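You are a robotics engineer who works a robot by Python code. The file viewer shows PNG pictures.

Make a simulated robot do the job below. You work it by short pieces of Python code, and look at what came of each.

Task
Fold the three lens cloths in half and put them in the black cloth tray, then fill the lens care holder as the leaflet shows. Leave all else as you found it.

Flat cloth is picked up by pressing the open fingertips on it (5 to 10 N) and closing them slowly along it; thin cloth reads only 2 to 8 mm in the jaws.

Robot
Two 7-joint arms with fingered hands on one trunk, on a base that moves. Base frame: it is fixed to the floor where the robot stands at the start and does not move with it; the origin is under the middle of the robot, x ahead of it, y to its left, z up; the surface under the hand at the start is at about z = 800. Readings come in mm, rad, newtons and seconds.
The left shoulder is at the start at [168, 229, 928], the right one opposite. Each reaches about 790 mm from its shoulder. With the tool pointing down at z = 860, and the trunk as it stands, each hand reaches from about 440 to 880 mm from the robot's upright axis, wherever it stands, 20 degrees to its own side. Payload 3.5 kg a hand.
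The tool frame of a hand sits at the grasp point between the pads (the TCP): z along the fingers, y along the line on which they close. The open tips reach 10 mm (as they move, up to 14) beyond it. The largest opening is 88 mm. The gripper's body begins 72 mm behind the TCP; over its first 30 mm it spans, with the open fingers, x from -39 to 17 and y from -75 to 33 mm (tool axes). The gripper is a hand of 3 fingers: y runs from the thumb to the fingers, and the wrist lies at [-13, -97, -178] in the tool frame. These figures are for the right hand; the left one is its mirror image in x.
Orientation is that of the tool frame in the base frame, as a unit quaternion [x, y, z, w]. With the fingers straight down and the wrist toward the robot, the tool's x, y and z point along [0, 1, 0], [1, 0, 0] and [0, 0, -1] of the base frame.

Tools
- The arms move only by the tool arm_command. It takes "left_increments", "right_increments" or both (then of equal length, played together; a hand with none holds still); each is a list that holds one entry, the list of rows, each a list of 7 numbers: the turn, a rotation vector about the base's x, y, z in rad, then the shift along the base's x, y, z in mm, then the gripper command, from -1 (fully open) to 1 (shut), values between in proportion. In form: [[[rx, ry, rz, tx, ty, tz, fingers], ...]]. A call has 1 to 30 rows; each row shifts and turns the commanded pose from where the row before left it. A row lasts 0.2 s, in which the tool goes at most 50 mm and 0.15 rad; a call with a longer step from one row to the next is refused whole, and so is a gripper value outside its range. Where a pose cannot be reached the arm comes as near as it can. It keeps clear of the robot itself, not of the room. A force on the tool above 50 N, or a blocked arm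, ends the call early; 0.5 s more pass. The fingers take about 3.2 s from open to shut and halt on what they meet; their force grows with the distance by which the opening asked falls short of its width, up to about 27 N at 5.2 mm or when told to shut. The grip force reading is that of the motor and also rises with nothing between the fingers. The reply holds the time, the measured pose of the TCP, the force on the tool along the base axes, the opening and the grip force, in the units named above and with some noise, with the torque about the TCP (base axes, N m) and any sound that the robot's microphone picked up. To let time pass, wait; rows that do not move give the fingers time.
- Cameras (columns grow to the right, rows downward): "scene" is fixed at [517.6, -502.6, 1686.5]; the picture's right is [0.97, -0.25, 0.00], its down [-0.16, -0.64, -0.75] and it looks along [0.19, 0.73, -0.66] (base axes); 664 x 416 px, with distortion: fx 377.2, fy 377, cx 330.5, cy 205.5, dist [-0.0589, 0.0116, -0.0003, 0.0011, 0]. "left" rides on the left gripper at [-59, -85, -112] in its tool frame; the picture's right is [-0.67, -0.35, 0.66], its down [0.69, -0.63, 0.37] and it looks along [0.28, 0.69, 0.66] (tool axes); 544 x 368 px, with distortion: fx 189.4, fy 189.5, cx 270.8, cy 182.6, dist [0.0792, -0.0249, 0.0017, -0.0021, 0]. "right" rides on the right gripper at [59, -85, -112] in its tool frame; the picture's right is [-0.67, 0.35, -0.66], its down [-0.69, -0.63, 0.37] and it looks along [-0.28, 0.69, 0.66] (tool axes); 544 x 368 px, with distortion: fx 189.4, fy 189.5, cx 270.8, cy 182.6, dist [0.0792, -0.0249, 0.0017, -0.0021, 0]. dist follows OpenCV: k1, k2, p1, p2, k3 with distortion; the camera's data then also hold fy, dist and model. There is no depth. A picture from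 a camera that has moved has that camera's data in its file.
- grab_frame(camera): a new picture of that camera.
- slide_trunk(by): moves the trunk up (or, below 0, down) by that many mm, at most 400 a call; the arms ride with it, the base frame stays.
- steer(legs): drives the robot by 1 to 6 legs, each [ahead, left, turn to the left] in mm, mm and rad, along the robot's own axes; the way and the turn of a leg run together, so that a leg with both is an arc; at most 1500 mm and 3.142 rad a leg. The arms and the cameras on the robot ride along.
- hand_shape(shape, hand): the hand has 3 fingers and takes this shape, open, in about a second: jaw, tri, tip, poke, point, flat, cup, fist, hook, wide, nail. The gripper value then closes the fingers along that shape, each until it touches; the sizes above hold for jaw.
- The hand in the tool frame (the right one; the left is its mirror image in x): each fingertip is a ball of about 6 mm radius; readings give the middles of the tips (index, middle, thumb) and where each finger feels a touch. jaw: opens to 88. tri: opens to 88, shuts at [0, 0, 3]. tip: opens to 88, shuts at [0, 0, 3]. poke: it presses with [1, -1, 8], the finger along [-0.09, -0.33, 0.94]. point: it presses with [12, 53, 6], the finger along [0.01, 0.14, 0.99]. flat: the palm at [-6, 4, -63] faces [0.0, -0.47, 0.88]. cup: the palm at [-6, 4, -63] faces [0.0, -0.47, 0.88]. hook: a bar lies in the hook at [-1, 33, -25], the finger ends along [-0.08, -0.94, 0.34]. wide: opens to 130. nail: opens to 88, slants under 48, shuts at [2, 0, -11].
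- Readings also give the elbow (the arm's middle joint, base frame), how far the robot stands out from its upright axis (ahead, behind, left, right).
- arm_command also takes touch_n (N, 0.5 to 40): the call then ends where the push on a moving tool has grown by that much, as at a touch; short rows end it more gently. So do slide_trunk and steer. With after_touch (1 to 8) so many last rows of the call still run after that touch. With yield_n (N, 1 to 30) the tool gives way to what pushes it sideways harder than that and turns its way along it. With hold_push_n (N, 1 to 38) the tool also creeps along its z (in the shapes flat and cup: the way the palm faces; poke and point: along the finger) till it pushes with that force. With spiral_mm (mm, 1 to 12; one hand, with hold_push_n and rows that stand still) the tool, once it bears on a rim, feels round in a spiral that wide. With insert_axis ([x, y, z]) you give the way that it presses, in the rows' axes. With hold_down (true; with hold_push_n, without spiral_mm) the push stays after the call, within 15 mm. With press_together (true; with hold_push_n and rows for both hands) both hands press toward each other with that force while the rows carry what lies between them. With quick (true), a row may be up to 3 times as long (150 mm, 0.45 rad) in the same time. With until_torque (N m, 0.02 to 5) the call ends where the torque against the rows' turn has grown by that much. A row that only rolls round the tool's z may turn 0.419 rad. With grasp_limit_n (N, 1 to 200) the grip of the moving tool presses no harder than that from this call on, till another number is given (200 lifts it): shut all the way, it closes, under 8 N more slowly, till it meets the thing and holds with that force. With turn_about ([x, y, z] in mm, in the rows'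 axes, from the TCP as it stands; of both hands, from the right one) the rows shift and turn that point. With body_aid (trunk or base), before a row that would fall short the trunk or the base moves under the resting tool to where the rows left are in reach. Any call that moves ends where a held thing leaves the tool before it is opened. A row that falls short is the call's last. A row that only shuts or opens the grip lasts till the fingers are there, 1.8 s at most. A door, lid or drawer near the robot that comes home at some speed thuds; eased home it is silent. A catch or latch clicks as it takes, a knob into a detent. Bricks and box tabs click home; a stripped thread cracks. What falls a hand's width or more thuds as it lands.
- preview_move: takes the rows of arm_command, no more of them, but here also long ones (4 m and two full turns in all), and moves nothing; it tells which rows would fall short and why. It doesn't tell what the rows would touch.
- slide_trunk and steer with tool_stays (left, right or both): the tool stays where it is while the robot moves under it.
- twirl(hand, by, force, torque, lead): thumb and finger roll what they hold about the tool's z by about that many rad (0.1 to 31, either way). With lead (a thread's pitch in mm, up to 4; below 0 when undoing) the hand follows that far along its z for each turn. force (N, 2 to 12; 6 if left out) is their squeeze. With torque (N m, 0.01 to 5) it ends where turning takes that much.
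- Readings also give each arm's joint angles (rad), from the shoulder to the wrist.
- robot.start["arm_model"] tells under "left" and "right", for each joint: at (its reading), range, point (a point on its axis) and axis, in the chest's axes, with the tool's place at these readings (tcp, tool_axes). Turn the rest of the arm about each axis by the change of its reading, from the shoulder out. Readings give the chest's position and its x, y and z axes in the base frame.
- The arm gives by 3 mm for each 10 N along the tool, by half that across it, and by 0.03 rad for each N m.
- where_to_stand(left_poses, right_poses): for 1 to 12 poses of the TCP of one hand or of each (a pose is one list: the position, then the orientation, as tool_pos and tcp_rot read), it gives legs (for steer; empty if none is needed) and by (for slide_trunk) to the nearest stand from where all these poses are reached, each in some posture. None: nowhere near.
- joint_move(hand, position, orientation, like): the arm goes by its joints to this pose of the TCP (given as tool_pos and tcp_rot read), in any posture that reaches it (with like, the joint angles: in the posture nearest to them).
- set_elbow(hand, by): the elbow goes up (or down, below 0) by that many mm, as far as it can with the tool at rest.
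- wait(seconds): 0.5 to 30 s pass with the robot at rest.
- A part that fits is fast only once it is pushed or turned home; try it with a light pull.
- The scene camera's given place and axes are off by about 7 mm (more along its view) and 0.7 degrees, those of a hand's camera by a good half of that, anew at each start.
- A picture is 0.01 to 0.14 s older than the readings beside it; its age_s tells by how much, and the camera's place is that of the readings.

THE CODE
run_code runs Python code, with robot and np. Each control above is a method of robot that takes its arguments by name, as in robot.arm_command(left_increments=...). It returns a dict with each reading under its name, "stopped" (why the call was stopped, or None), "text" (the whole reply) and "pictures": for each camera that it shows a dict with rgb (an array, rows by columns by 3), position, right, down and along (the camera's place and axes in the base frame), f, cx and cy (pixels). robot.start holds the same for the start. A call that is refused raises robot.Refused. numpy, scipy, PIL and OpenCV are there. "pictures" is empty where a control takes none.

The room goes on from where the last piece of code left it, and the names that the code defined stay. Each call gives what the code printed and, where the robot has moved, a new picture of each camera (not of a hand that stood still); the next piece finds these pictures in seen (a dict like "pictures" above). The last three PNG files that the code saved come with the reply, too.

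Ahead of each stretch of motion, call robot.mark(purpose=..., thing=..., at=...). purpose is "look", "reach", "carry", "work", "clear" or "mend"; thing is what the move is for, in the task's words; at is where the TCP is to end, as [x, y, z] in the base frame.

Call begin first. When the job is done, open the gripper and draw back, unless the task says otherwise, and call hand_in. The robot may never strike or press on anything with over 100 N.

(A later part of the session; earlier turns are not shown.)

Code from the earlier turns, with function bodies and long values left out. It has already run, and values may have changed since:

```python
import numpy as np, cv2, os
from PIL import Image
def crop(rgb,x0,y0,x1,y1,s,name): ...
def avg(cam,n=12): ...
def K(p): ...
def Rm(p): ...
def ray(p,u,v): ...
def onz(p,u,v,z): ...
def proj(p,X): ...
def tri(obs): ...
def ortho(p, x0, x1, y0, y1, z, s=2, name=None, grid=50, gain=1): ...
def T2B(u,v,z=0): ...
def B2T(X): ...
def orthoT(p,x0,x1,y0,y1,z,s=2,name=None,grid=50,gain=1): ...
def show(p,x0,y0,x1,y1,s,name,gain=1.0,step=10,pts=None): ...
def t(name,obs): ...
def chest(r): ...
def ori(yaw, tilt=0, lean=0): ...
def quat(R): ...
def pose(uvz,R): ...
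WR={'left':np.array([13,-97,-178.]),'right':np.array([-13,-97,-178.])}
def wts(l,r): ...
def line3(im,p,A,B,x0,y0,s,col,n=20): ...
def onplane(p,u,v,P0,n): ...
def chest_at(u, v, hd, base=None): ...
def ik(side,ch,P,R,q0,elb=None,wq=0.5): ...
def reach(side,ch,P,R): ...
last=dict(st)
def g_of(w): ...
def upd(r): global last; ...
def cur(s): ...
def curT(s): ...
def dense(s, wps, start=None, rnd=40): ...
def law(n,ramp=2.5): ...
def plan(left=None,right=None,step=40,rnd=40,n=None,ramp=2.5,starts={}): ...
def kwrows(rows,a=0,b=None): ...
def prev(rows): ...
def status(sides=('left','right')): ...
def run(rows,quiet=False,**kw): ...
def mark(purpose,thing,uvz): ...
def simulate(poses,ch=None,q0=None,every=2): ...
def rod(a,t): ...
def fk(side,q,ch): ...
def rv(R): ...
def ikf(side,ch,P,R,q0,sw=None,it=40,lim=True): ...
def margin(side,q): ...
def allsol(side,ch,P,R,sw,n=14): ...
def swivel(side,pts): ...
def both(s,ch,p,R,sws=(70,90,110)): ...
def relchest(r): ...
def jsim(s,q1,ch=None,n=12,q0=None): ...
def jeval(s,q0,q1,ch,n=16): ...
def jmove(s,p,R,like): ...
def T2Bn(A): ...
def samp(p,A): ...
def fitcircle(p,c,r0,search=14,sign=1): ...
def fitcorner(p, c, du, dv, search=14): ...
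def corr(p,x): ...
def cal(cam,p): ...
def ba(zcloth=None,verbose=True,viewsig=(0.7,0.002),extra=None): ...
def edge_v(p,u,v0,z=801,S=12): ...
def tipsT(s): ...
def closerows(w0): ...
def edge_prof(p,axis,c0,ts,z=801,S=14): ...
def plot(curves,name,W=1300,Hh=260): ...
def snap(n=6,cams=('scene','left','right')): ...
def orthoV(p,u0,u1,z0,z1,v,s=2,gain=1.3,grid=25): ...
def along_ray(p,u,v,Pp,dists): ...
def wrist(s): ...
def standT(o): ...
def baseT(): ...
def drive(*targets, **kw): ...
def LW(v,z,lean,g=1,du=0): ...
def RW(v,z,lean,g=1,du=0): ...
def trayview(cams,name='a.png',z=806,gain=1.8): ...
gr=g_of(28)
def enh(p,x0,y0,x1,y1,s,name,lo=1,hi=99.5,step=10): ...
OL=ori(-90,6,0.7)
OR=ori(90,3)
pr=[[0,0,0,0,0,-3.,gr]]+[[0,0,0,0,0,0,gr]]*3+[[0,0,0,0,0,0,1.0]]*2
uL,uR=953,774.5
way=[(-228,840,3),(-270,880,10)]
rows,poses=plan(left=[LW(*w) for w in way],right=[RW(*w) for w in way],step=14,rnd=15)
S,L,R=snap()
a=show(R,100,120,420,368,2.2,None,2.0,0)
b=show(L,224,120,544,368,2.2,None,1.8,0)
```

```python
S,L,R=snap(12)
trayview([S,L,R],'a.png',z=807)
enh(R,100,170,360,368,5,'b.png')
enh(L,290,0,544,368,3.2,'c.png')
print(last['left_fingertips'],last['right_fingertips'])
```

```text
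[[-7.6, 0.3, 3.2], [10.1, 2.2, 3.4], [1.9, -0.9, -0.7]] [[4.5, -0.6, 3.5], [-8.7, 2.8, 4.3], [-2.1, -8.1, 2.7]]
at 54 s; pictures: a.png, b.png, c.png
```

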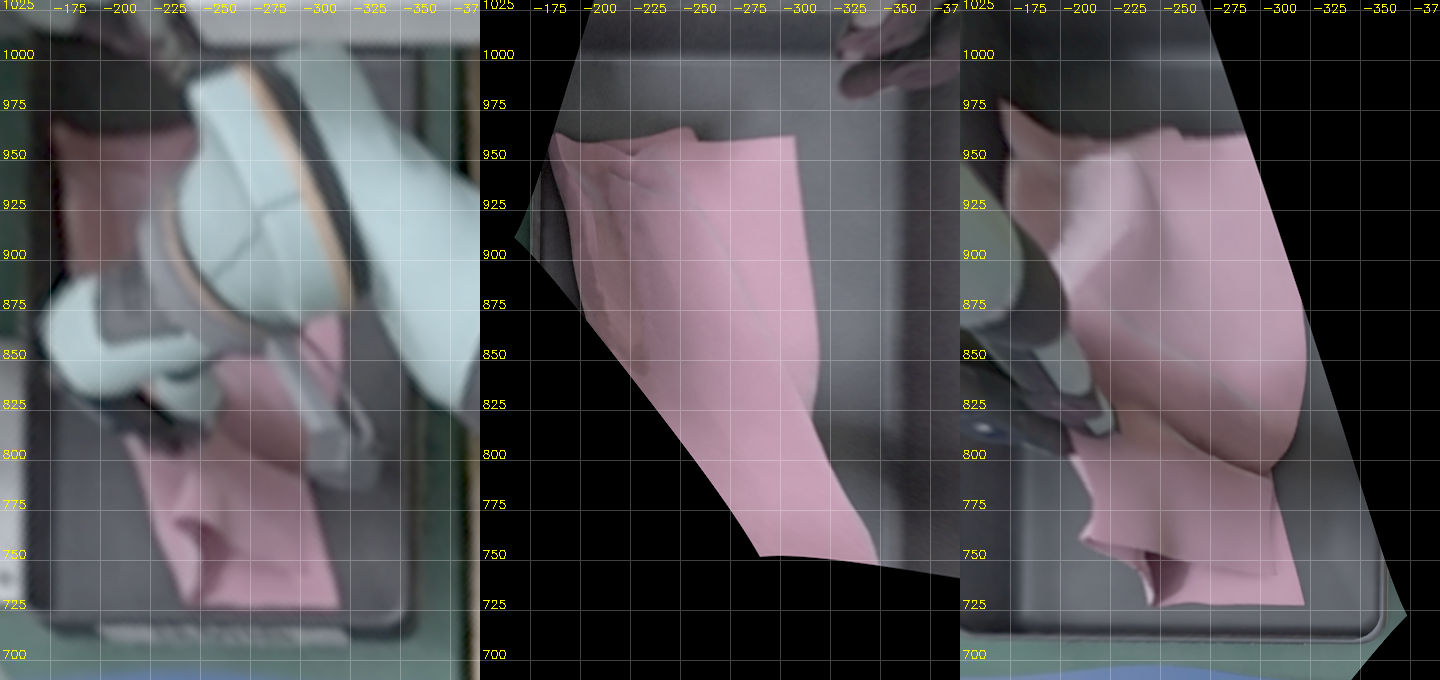

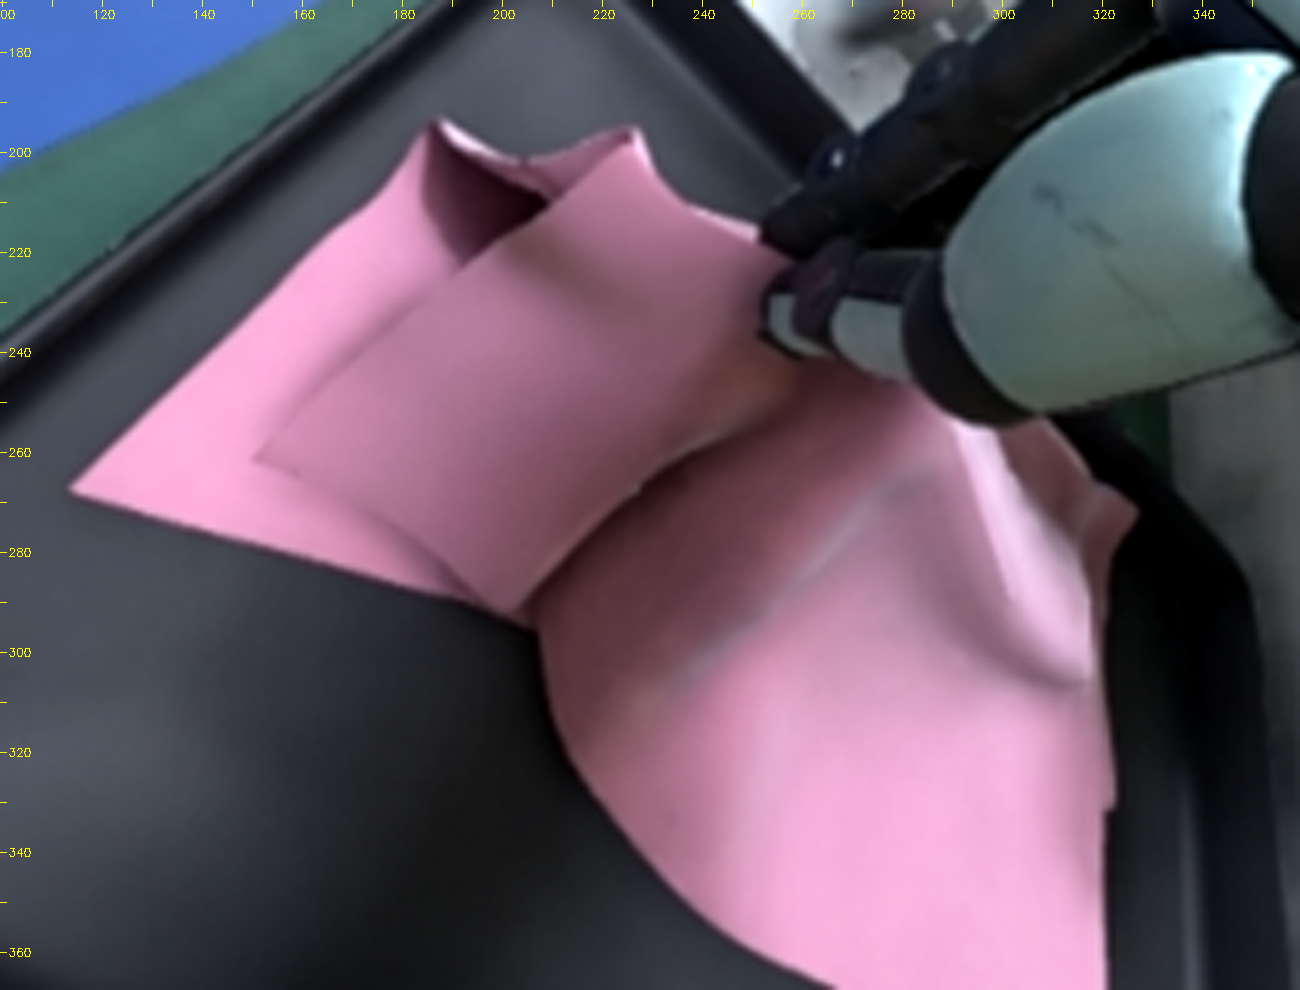

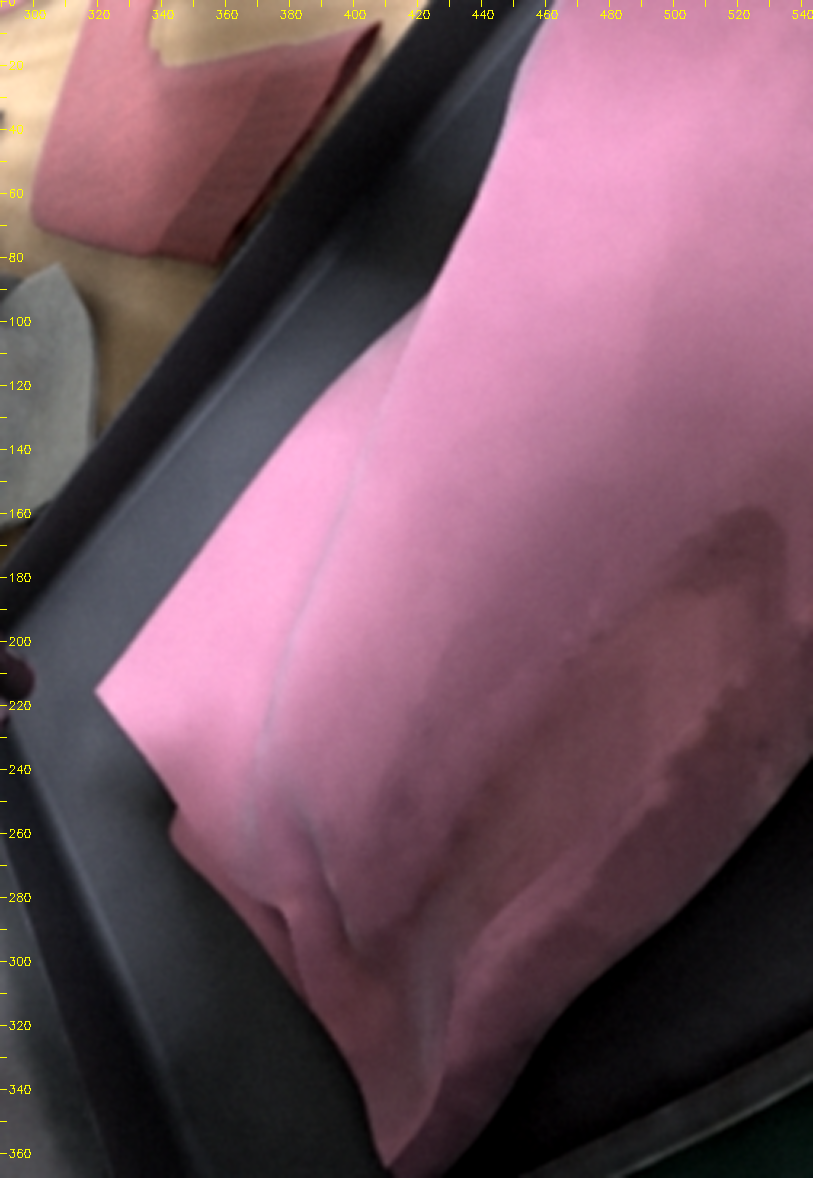

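```python
gw=g_of(56); OL=ori(-90,4,0.7)
mark('mend','pink lens cloth',(927,-247,813))
rows,poses=plan(left=[((935,-252,860),OL,gw),((927,-247,840),OL,gw),((927,-247,819),OL,gw)],step=10,rnd=10)
for x in rows['left']: x[6]=gw
run(rows)
print(np.round(tipsT('left'),1))
S,L,R=snap()
trayview([S,L,R],'a.png',z=807)
```

```text
   >> left joints allow a turn about the tool's z of: [1.396, -1.396]
t 57.0 stopped None base [ 262. -272.] -17.2 chest [400.3, -180.3, 1025.3]
  left [ 926.8 -246.2  819.5] F [0.3 0.3 0.7] w 56.5 gf 0.1 elbow [714.  42. 938.] q [ 1.17  1.   -0.55  1.46  2.06 -1.53 -0.32]
[[ 921.6 -279.9  816.5]
 [ 936.4 -281.1  818.5]
 [ 926.2 -212.5  815.5]]
at 57 s; pictures: scene, left, a.png
```

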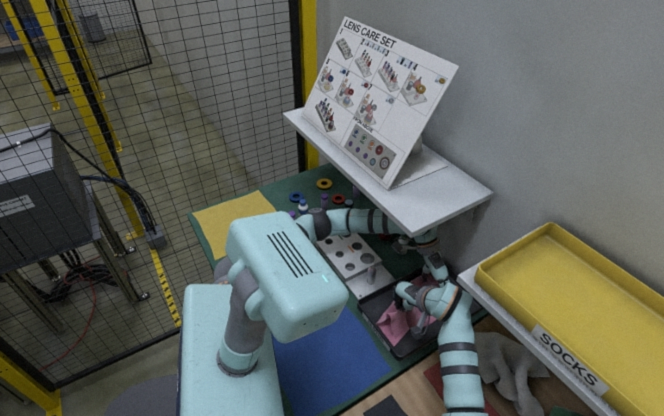

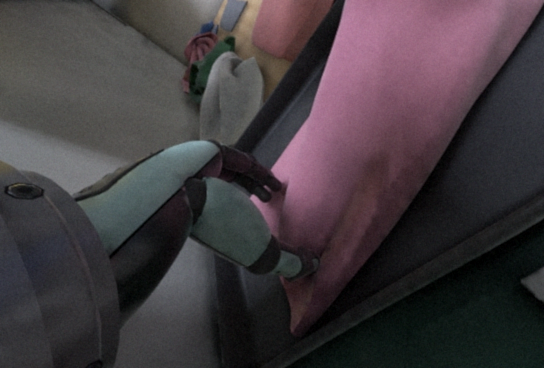

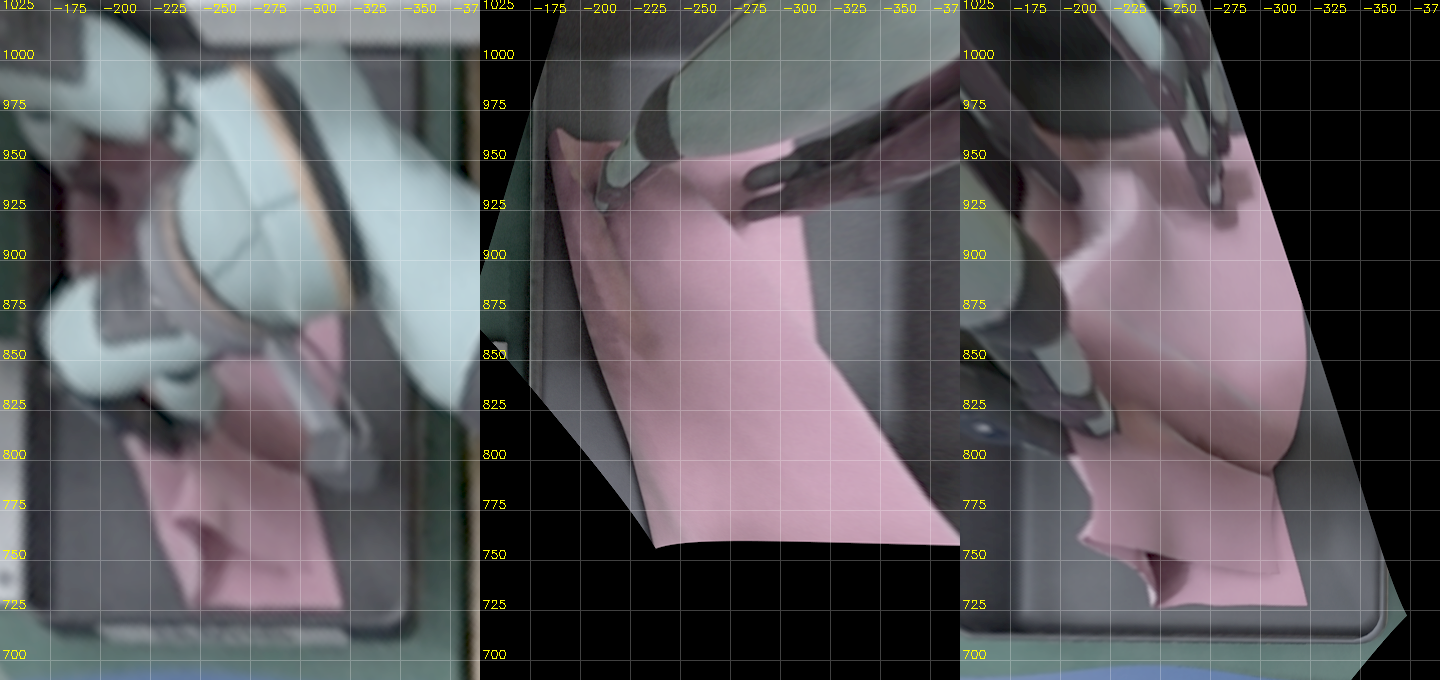

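```python
pr=[[0,0,0,0,0,-3.,gw]]+[[0,0,0,0,0,0,gw]]*3+[[0,0,0,0,0,0,1.0]]*3
run({'left':pr},hold_push_n=7)
print(np.round(tipsT('left'),1),last['left_fingertips'])
S,L,R=snap()
trayview([S,L,R],'a.png',z=807)
a=enh(R,200,190,420,368,3,None,step=0); b=enh(L,220,170,440,348,3,None,step=0); Image.fromarray(np.hstack([a,b])).save('b.png')
```

```text
>> left joints allow a turn about the tool's z of: [1.396, -1.396]
t 61.8 stopped None base [ 262. -272.] -17.2 chest [399.4, -180.6, 1025.4]
  left [ 926.5 -247.   815.5] F [0.6 0.6 5.4] w 0.0 gf 27.1 elbow [713.  40. 936.] q [ 1.16  1.   -0.55  1.45  2.05 -1.53 -0.32]
[[ 922.1 -247.7  812.7]
 [ 935.  -246.2  812.8]
 [ 927.4 -234.6  812.3]] [[-4.6, 0.7, 2.5], [8.3, -0.8, 3.3], [0.8, -12.4, 3.1]]
at 62 s; pictures: scene, left, a.png, b.png
```

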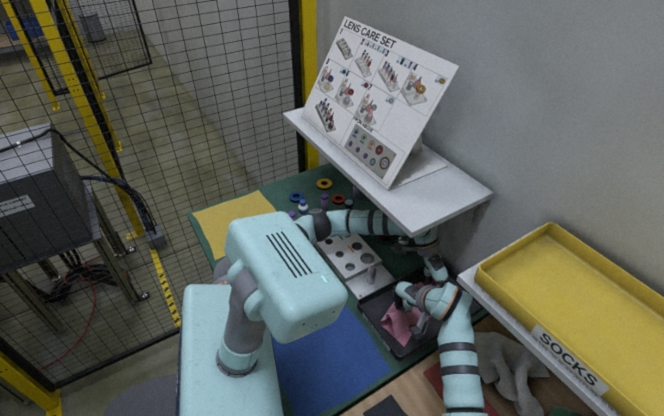

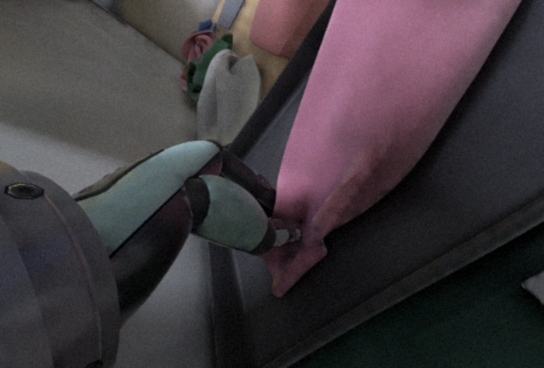

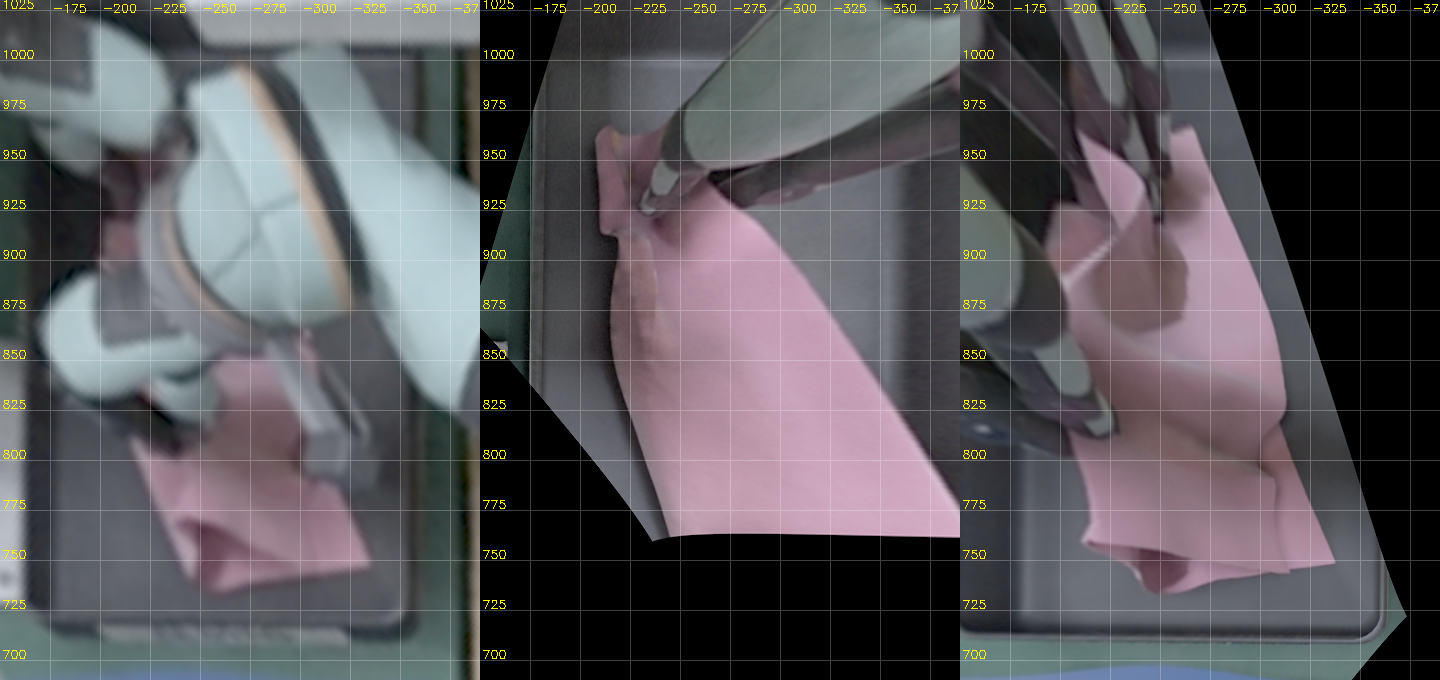

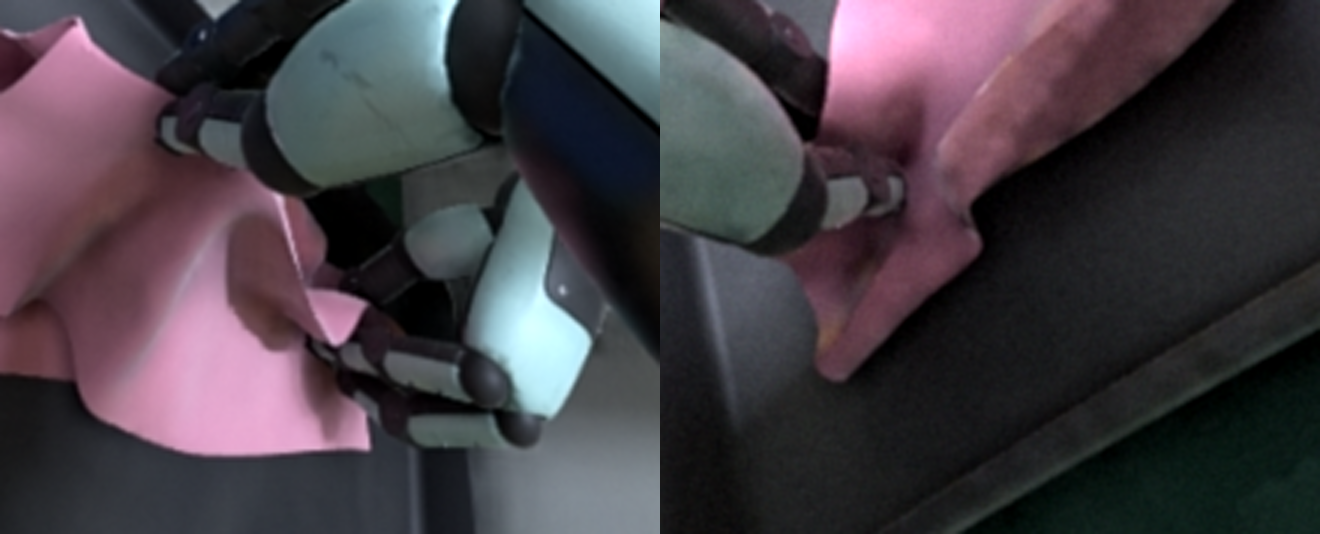

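```python
uL,uR=946,772
mark('mend','pink lens cloth',(uL,-290,940))
rows,poses=plan(left=[((932,-255,845),OL,1),LW(-275,895,14),LW(-290,940,28)],right=[RW(-275,895,14),RW(-290,940,28)],step=14,rnd=20)
print([round(np.linalg.norm(a[0]-b[0]),1) for a,b in zip(poses['left'],poses['right'])])
run(rows)
S,L,R=snap()
a=enh(R,60,120,420,368,2,None,step=0); b=enh(L,184,120,544,368,2,None,step=0)
Image.fromarray(np.hstack([a,b])).save('b.png')
show(S,350,235,480,365,6,'a.png',1.8,5)
```

```text
[np.float64(165.2), np.float64(165.3), np.float64(166.0), np.float64(167.2), np.float64(168.6), np.float64(170.0), np.float64(171.2), np.float64(172.6), np.float64(173.9), np.float64(174.7), np.float64(174.9), np.float64(174.6), np.float64(174.3), np.float64(174.1), np.float64(174.0), np.float64(174.0), np.float64(174.0)]
   >> left joints allow a turn about the tool's z of: [1.222, -2.443] | right joints allow a turn about the tool's z of: [0.524, -5.411]
t 65.6 stopped None base [ 262. -272.] -17.2 chest [400.3, -180.5, 1025.3]
  left [ 946.2 -289.5  936.5] F [-1.1  0.5 -2.2] w 0.0 gf 27.0 elbow [718.  27. 933.] q [ 1.18  0.93 -0.28  1.4   2.25 -1.41 -0.55]
  right [ 773.1 -289.8  939.1] F [-1.5  0.2 -1.2] w 0.0 gf 27.2 elbow [ 583. -643.  943.] q [ 1.5   0.44 -0.72  1.51 -1.64  1.28  2.04]
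at 66 s; pictures: scene, right, left, b.png, a.png
```

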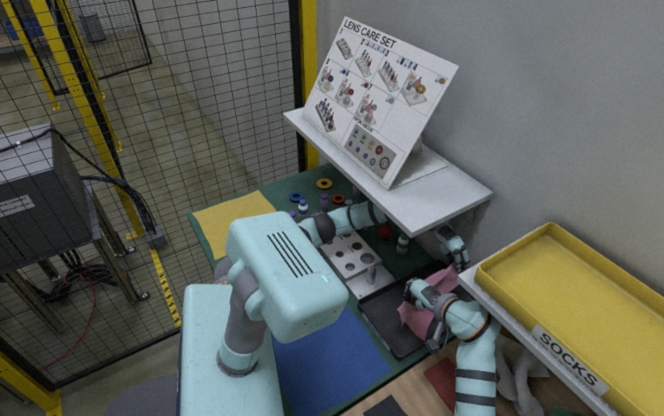

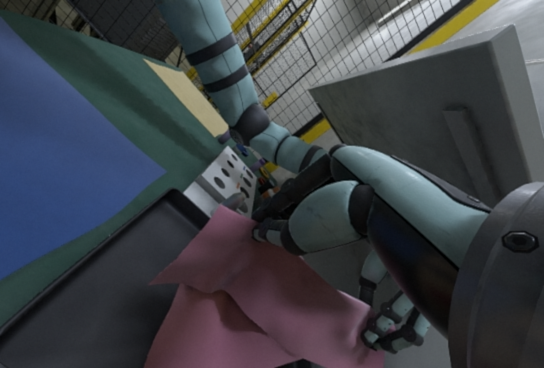

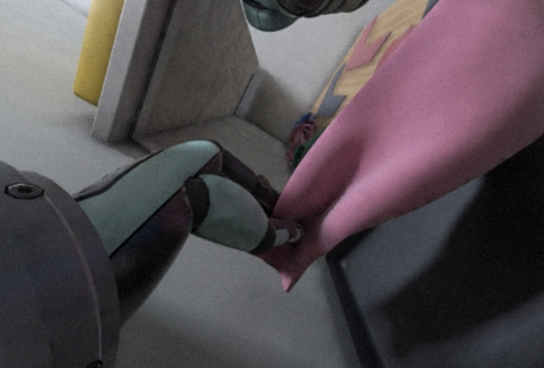

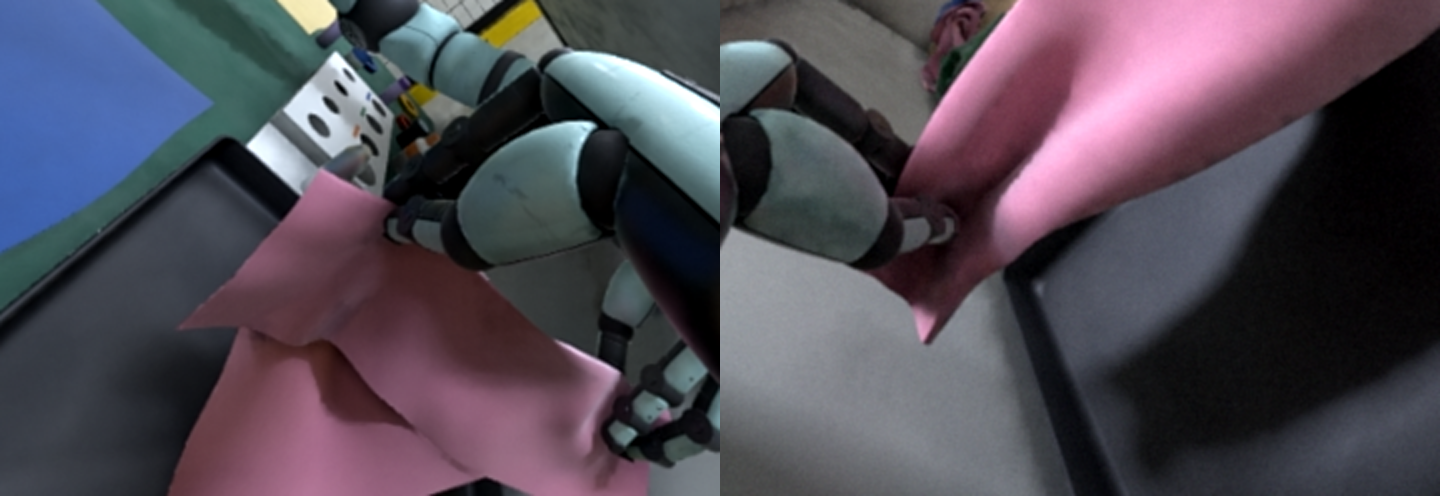

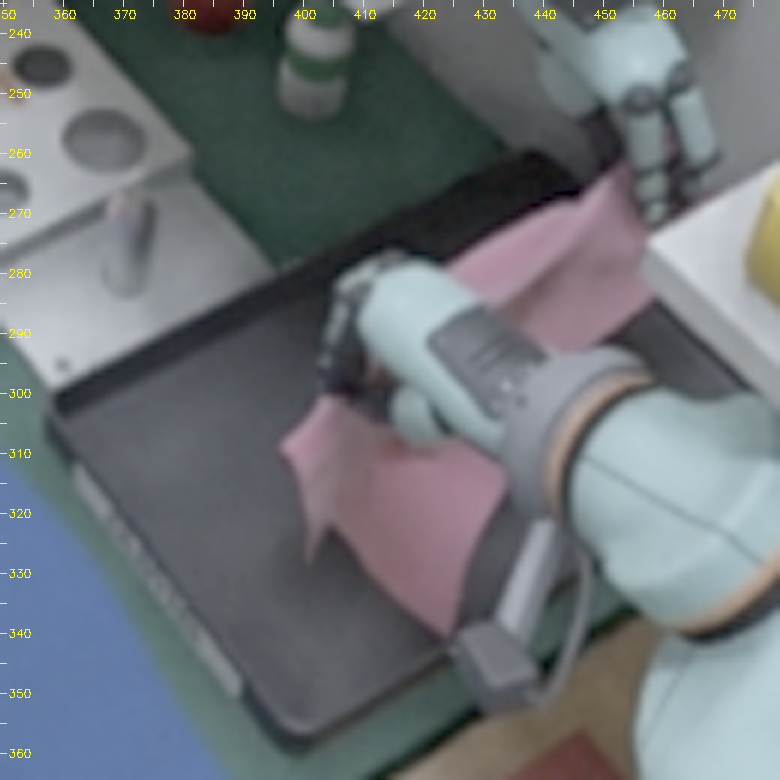

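```python
mark('mend','pink lens cloth',(660,10,975))
rows,poses=plan(left=[((925,-280,950),ori(-90,10,31),1)],right=[((752,-280,978),ori(90,8,40),1)],step=16)
print([round(B2T(p+r@WR['right'])[2]) for p,r in poses['right']])
run(rows)
drive((20,-255),(-5,20))
S,L,R=snap()
a=enh(R,60,120,420,368,2,None,step=0); b=enh(L,184,120,544,368,2,None,step=0)
Image.fromarray(np.hstack([a,b])).save('b.png')
show(S,180,160,360,340,5,'a.png',1.3,0)
```

```text
[1052, 1052, 1053, 1053, 1053, 1053, 1053]
   >> left joints allow a turn about the tool's z of: [1.047, -2.443] | right joints allow a turn about the tool's z of: [0.524, -6.283]
t 67.7 stopped None base [ 262. -272.] -17.2 chest [400.1, -180.5, 1025.3]
  left [ 925.2 -280.   950.5] F [ 0.8 -0.  -0.6] w 0.0 gf 26.8 elbow [709.  45. 929.] q [ 1.11  0.97 -0.23  1.5   2.28 -1.38 -0.52]
  right [ 751.8 -279.6  978.4] F [ 0.3 -0.7 -0.8] w 0.0 gf 27.2 elbow [ 571. -644.  915.] q [ 1.4   0.42 -0.6   1.64 -1.58  1.18  2.02]
legs [[-236.78  -55.04    0.  ]
 [-105.14  255.34    0.  ]] took 3.5 []
t 71.2 stopped None base [-4. 21.] -17.2 chest [55.6, 20.2, 1025.1]
  left [655.9  12.5 949.5] F [-0.4  2.4 -1. ] w 0.0 gf 27.1 elbow [438. 341. 927.] q [ 1.11  0.97 -0.23  1.51  2.28 -1.37 -0.53]
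  right [482.7  12.9 978.3] F [-1.6 -1.3 -0.6] w 0.0 gf 27.3 elbow [ 301. -348.  915.] q [ 1.4   0.43 -0.6   1.64 -1.57  1.18  2.02]
at 73 s; pictures: scene, right, left, b.png, a.png
```

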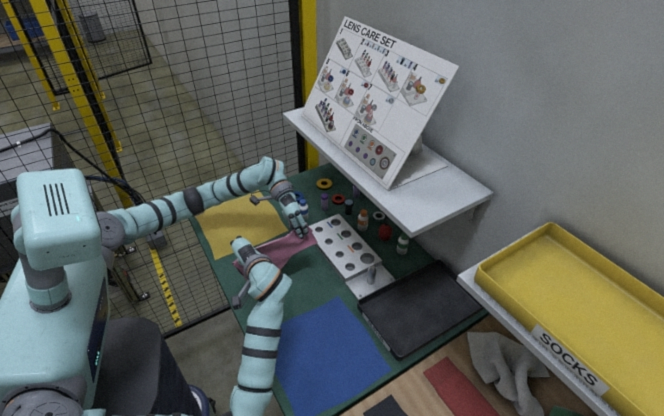

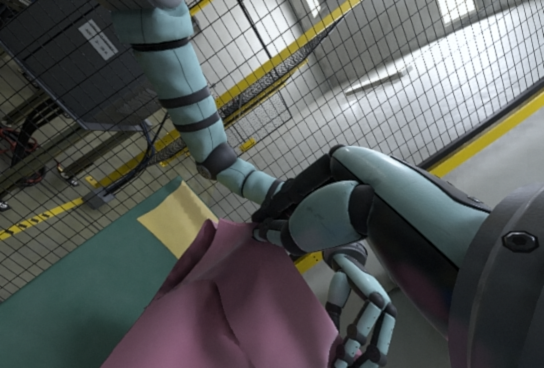

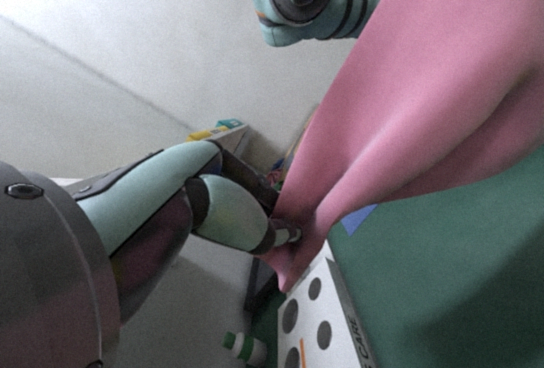

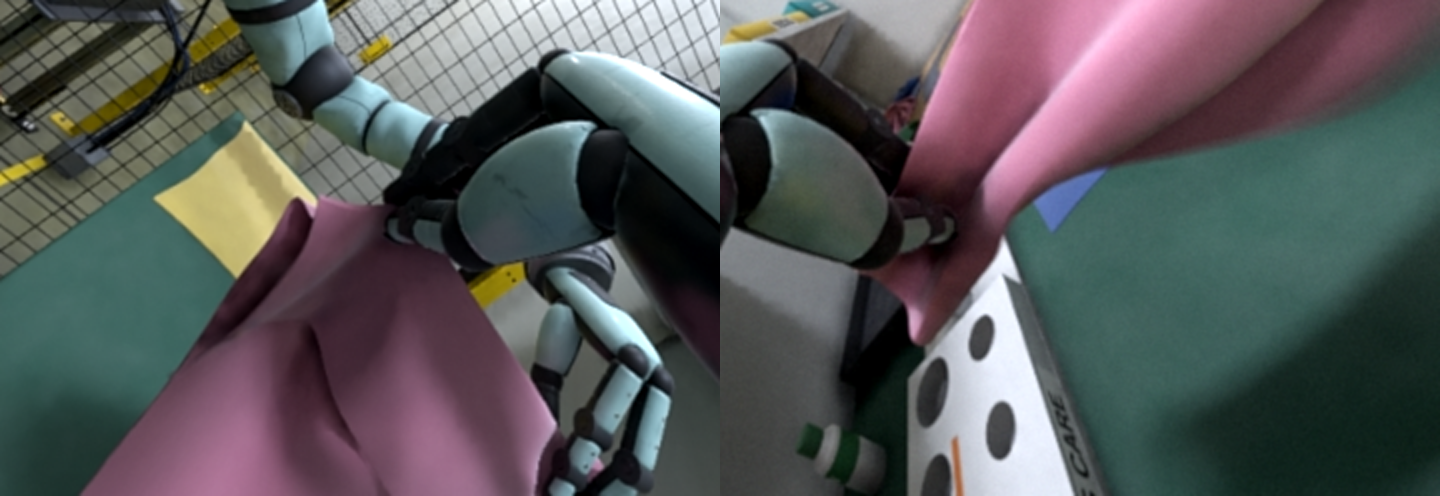

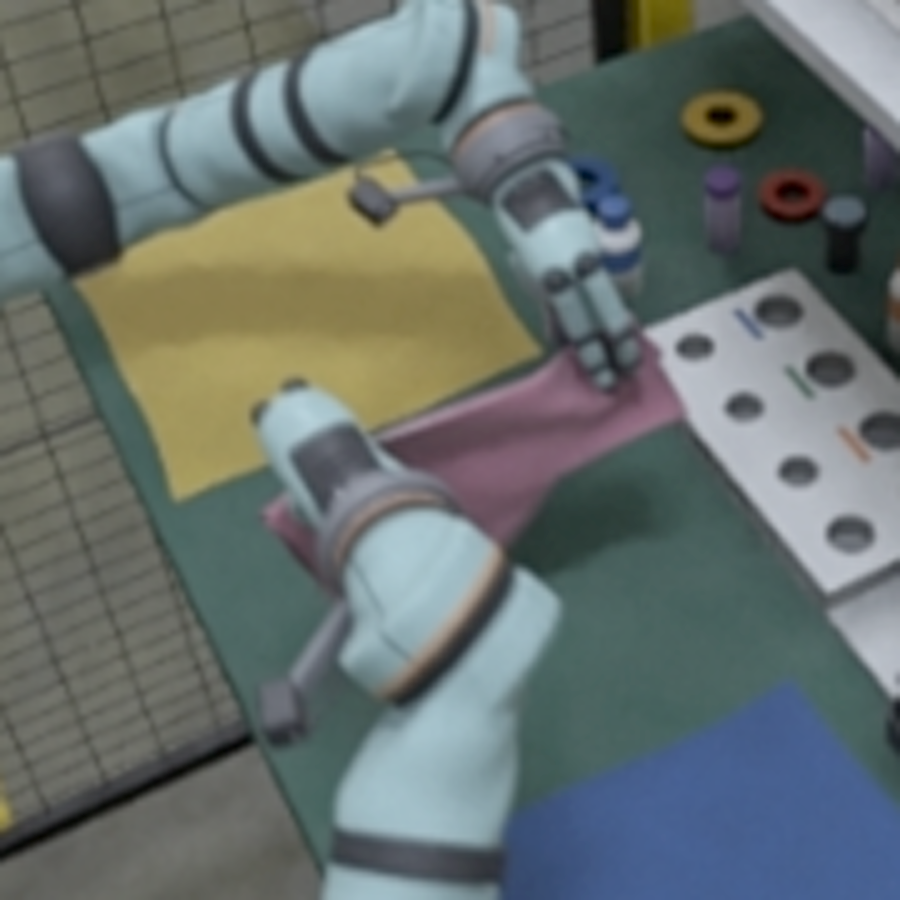

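```python
mark('mend','pink lens cloth',(655,110,818))
rows,poses=plan(left=[((655,45,915),ori(-90,8,20),1),((655,110,816),ori(-90,4,1),1)],right=[((482,40,945),ori(90,5,28),1),((484,100,845),ori(90,3,3),1)],step=18,rnd=20)
print([round(np.linalg.norm(a[0]-b[0]),1) for a,b in zip(poses['left'],poses['right'])])
run(rows)
gw=g_of(44)
rows,poses=plan(left=[((655,110,826),None,gw),((655,100,862),None,gw)],step=14)
for x in rows['left']: x[6]=gw
rows['left']=[[0,0,0,0,0,0,gw]]+rows['left']
run(rows)
S,L,R=snap()
def benchview(cams,u0=410,u1=730,v0=-120,v1=200,name='a.png',z=802,gain=1.5,s=1.5):
    Image.fromarray(np.hstack([orthoT(p,u0,u1,v0,v1,z,s,None,gain=gain,grid=25) for p in cams])).save(name)
benchview([S,L,R])
enh(L,230,0,544,368,3,'b.png')
```

```text
[np.float64(175.6), np.float64(175.6), np.float64(175.5), np.float64(175.4), np.float64(175.4), np.float64(175.2), np.float64(174.9), np.float64(174.7), np.float64(174.5), np.float64(174.4), np.float64(174.2), np.float64(174.0), np.float64(173.9), np.float64(173.8), np.float64(173.7)]
   >> left joints allow a turn about the tool's z of: [1.222, -1.745] | right joints allow a turn about the tool's z of: [0.698, -0.698]
t 76.2 stopped None base [-4. 21.] -17.2 chest [54.3, 22.2, 1025.5]
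  left [654.1 111.2 817.3] F [ 1.2 -0.6  3.3] w 0.0 gf 26.7 elbow [421. 377. 939.] q [ 1.04  1.12 -0.44  1.49  2.16 -1.56 -0.42]
  right [483.5 102.6 845.4] F [-0.4 -0.3 -0.5] w 0.0 gf 26.7 elbow [ 343. -251.  982.] q [ 1.73  0.18 -1.08  1.34 -1.91  1.27  2.31]
   >> left joints allow a turn about the tool's z of: [0.873, -2.443]
t 79.0 stopped None base [-4. 21.] -17.2 chest [54.6, 22.5, 1025.4]
  left [655.2 100.9 860.8] F [ 0.1  0.5 -1.4] w 44.6 gf 0.1 elbow [432. 370. 961.] q [ 1.14  1.14 -0.47  1.49  2.22 -1.63 -0.33]
at 79 s; pictures: scene, right, left, a.png, b.png
```

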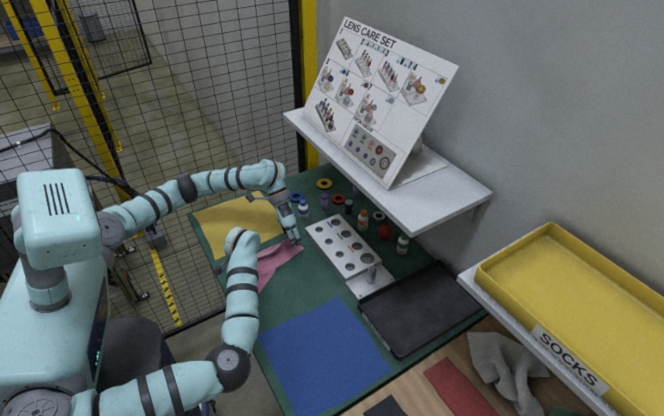

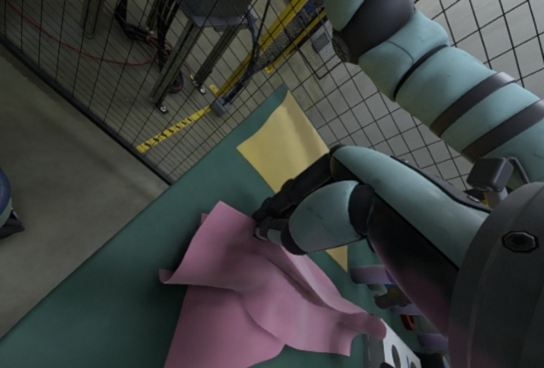

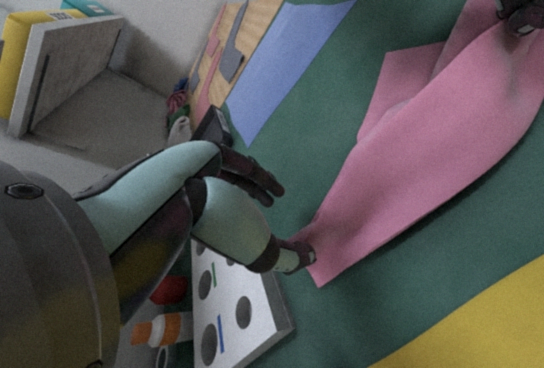

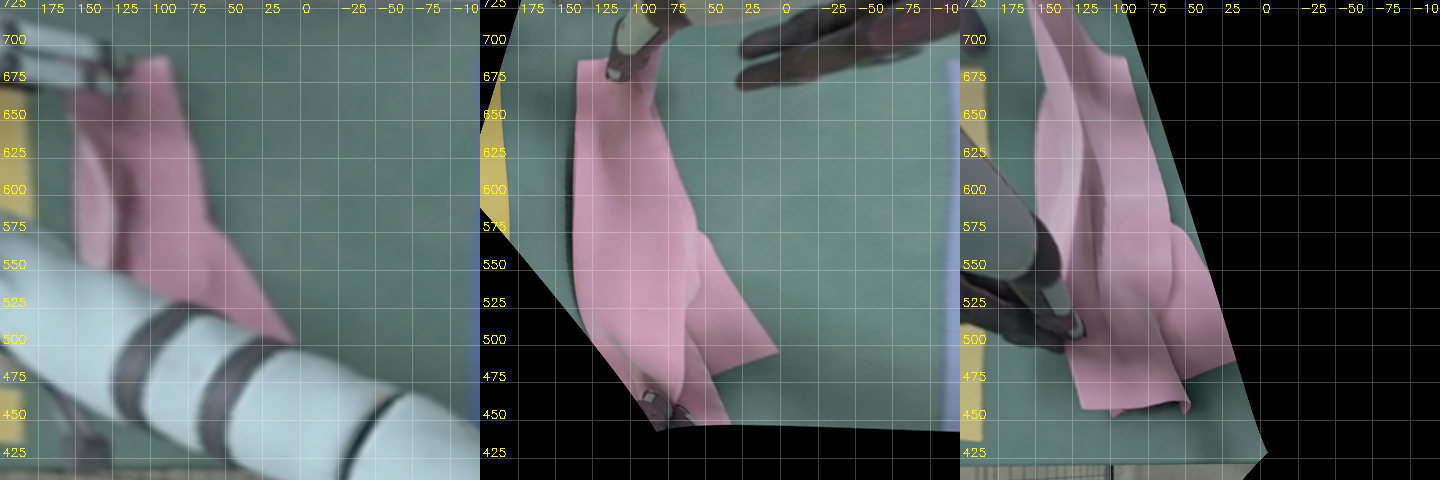

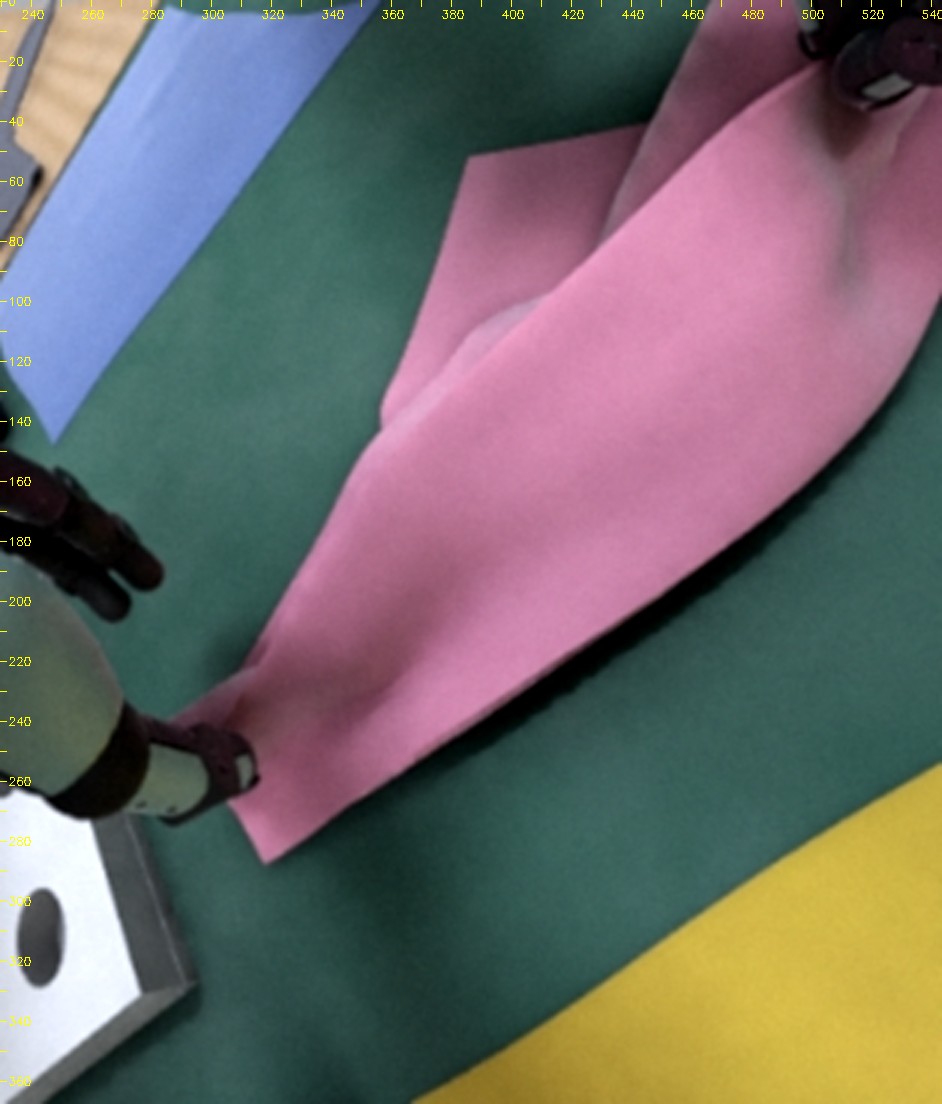

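```python
S,L,R=snap(12)
enh(R,250,240,410,368,7,'a.png')
enh(S,250,225,320,295,12,'b.png',step=5)
t('corner',[(S,304,247),(R,349.5,355)])
```

```text
corner [696.  92. 801.] [array([0.1, 0.2]), array([ 0.4, -0.5])]
at 79 s; pictures: a.png, b.png
```

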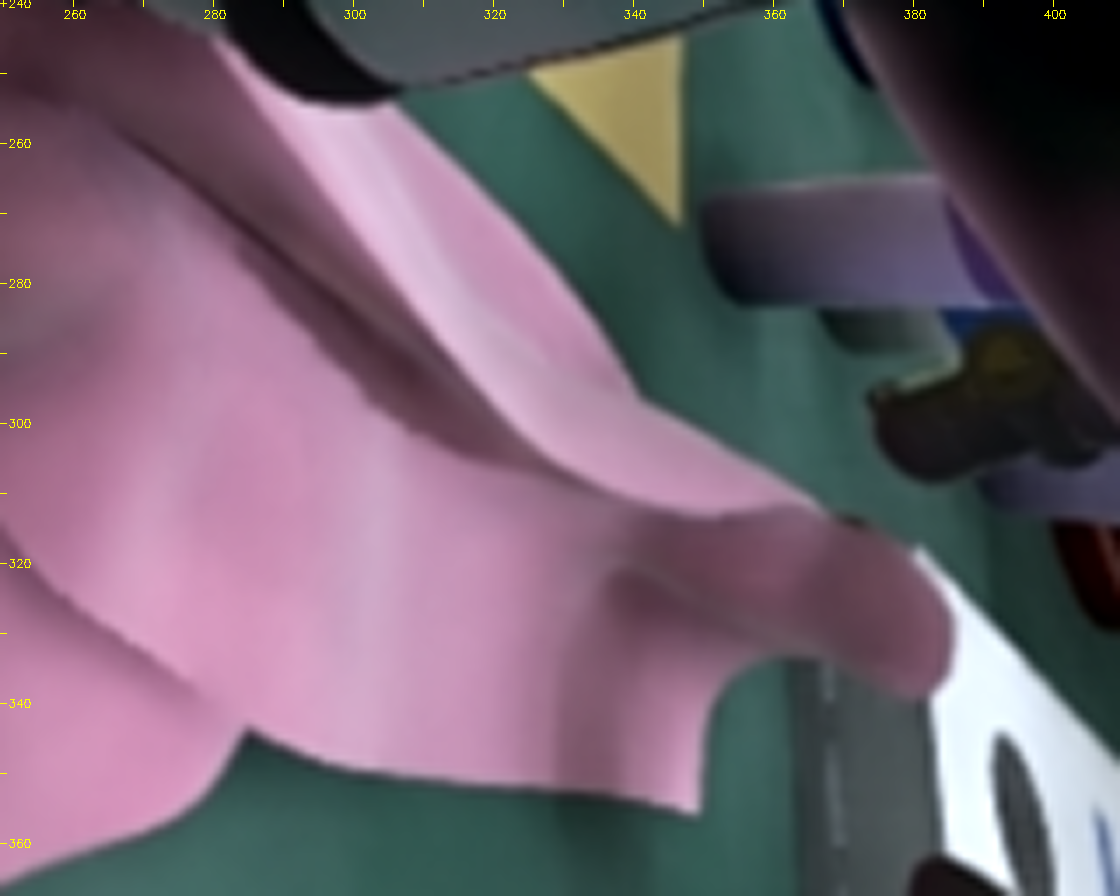

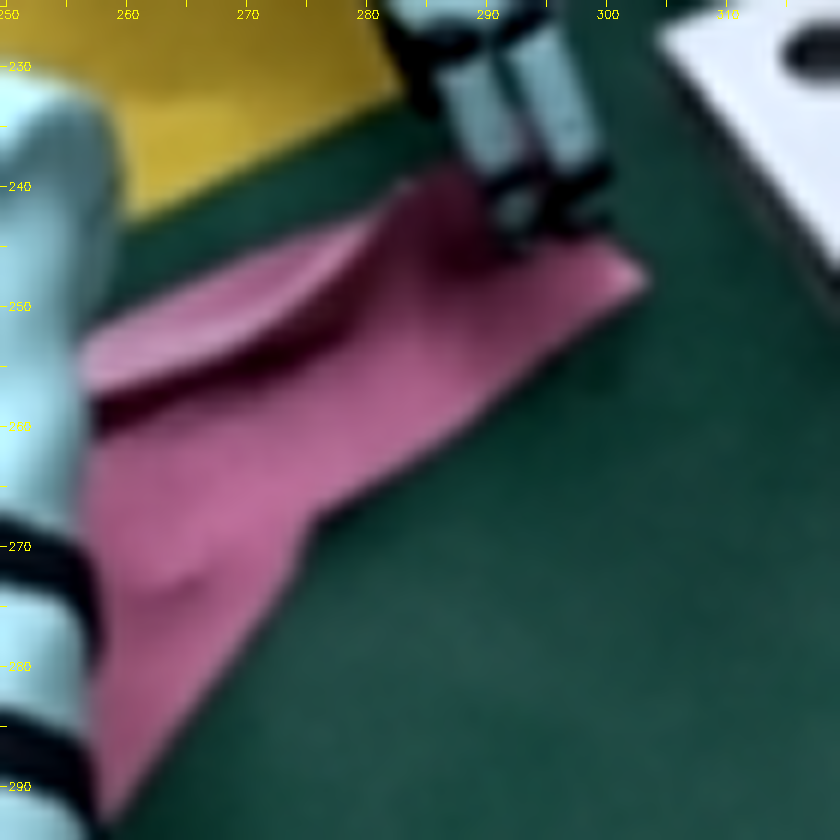

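```python
OL=ori(-90,4,2)
mark('mend','pink lens cloth',(675,20,811))
rows,poses=plan(left=[((678,70,835),OL,gw),((678,70,813),OL,gw)],step=14,rnd=12)
run(rows); print(np.round(tipsT('left'),1))
d=T2B(-4,-50,0)/7
pr=[[0,0,0,0,0,-2.,gw]]+[[0,0,0,0,0,0,gw]]*1+[[0,0,0,float(d[0]),float(d[1]),0,gw]]*7
run({'left':pr},hold_push_n=5); print(np.round(tipsT('left'),1))
S,L,R=snap()
benchview([S,L,R])
enh(L,230,0,544,368,3,'b.png')
```

```text
>> left joints allow a turn about the tool's z of: [1.222, -2.443]
t 80.8 stopped None base [-4. 21.] -17.2 chest [54.5, 22.4, 1025.4]
  left [677.7  70.  813.5] F [0.8 1.5 1.9] w 44.6 gf 0.1 elbow [444. 335. 935.] q [ 1.16  0.99 -0.5   1.34  2.11 -1.57 -0.42]
[[673.   41.9 810.8]
 [686.5  42.8 812.2]
 [678.4  98.6 810.2]]
   >> left joints allow a turn about the tool's z of: [1.047, -1.571]
t 82.9 stopped None base [-4. 21.] -17.2 chest [54.1, 22.4, 1025.5]
  left [674.5  21.1 812.5] F [1.5 4.  4.3] w 43.4 gf 0.1 elbow [456. 304. 932.] q [ 1.23  0.9  -0.56  1.32  2.02 -1.54 -0.36]
[[669.8  -7.  809.7]
 [683.3  -6.2 811.1]
 [674.5  49.3 808.8]]
at 83 s; pictures: scene, left, a.png, b.png
```

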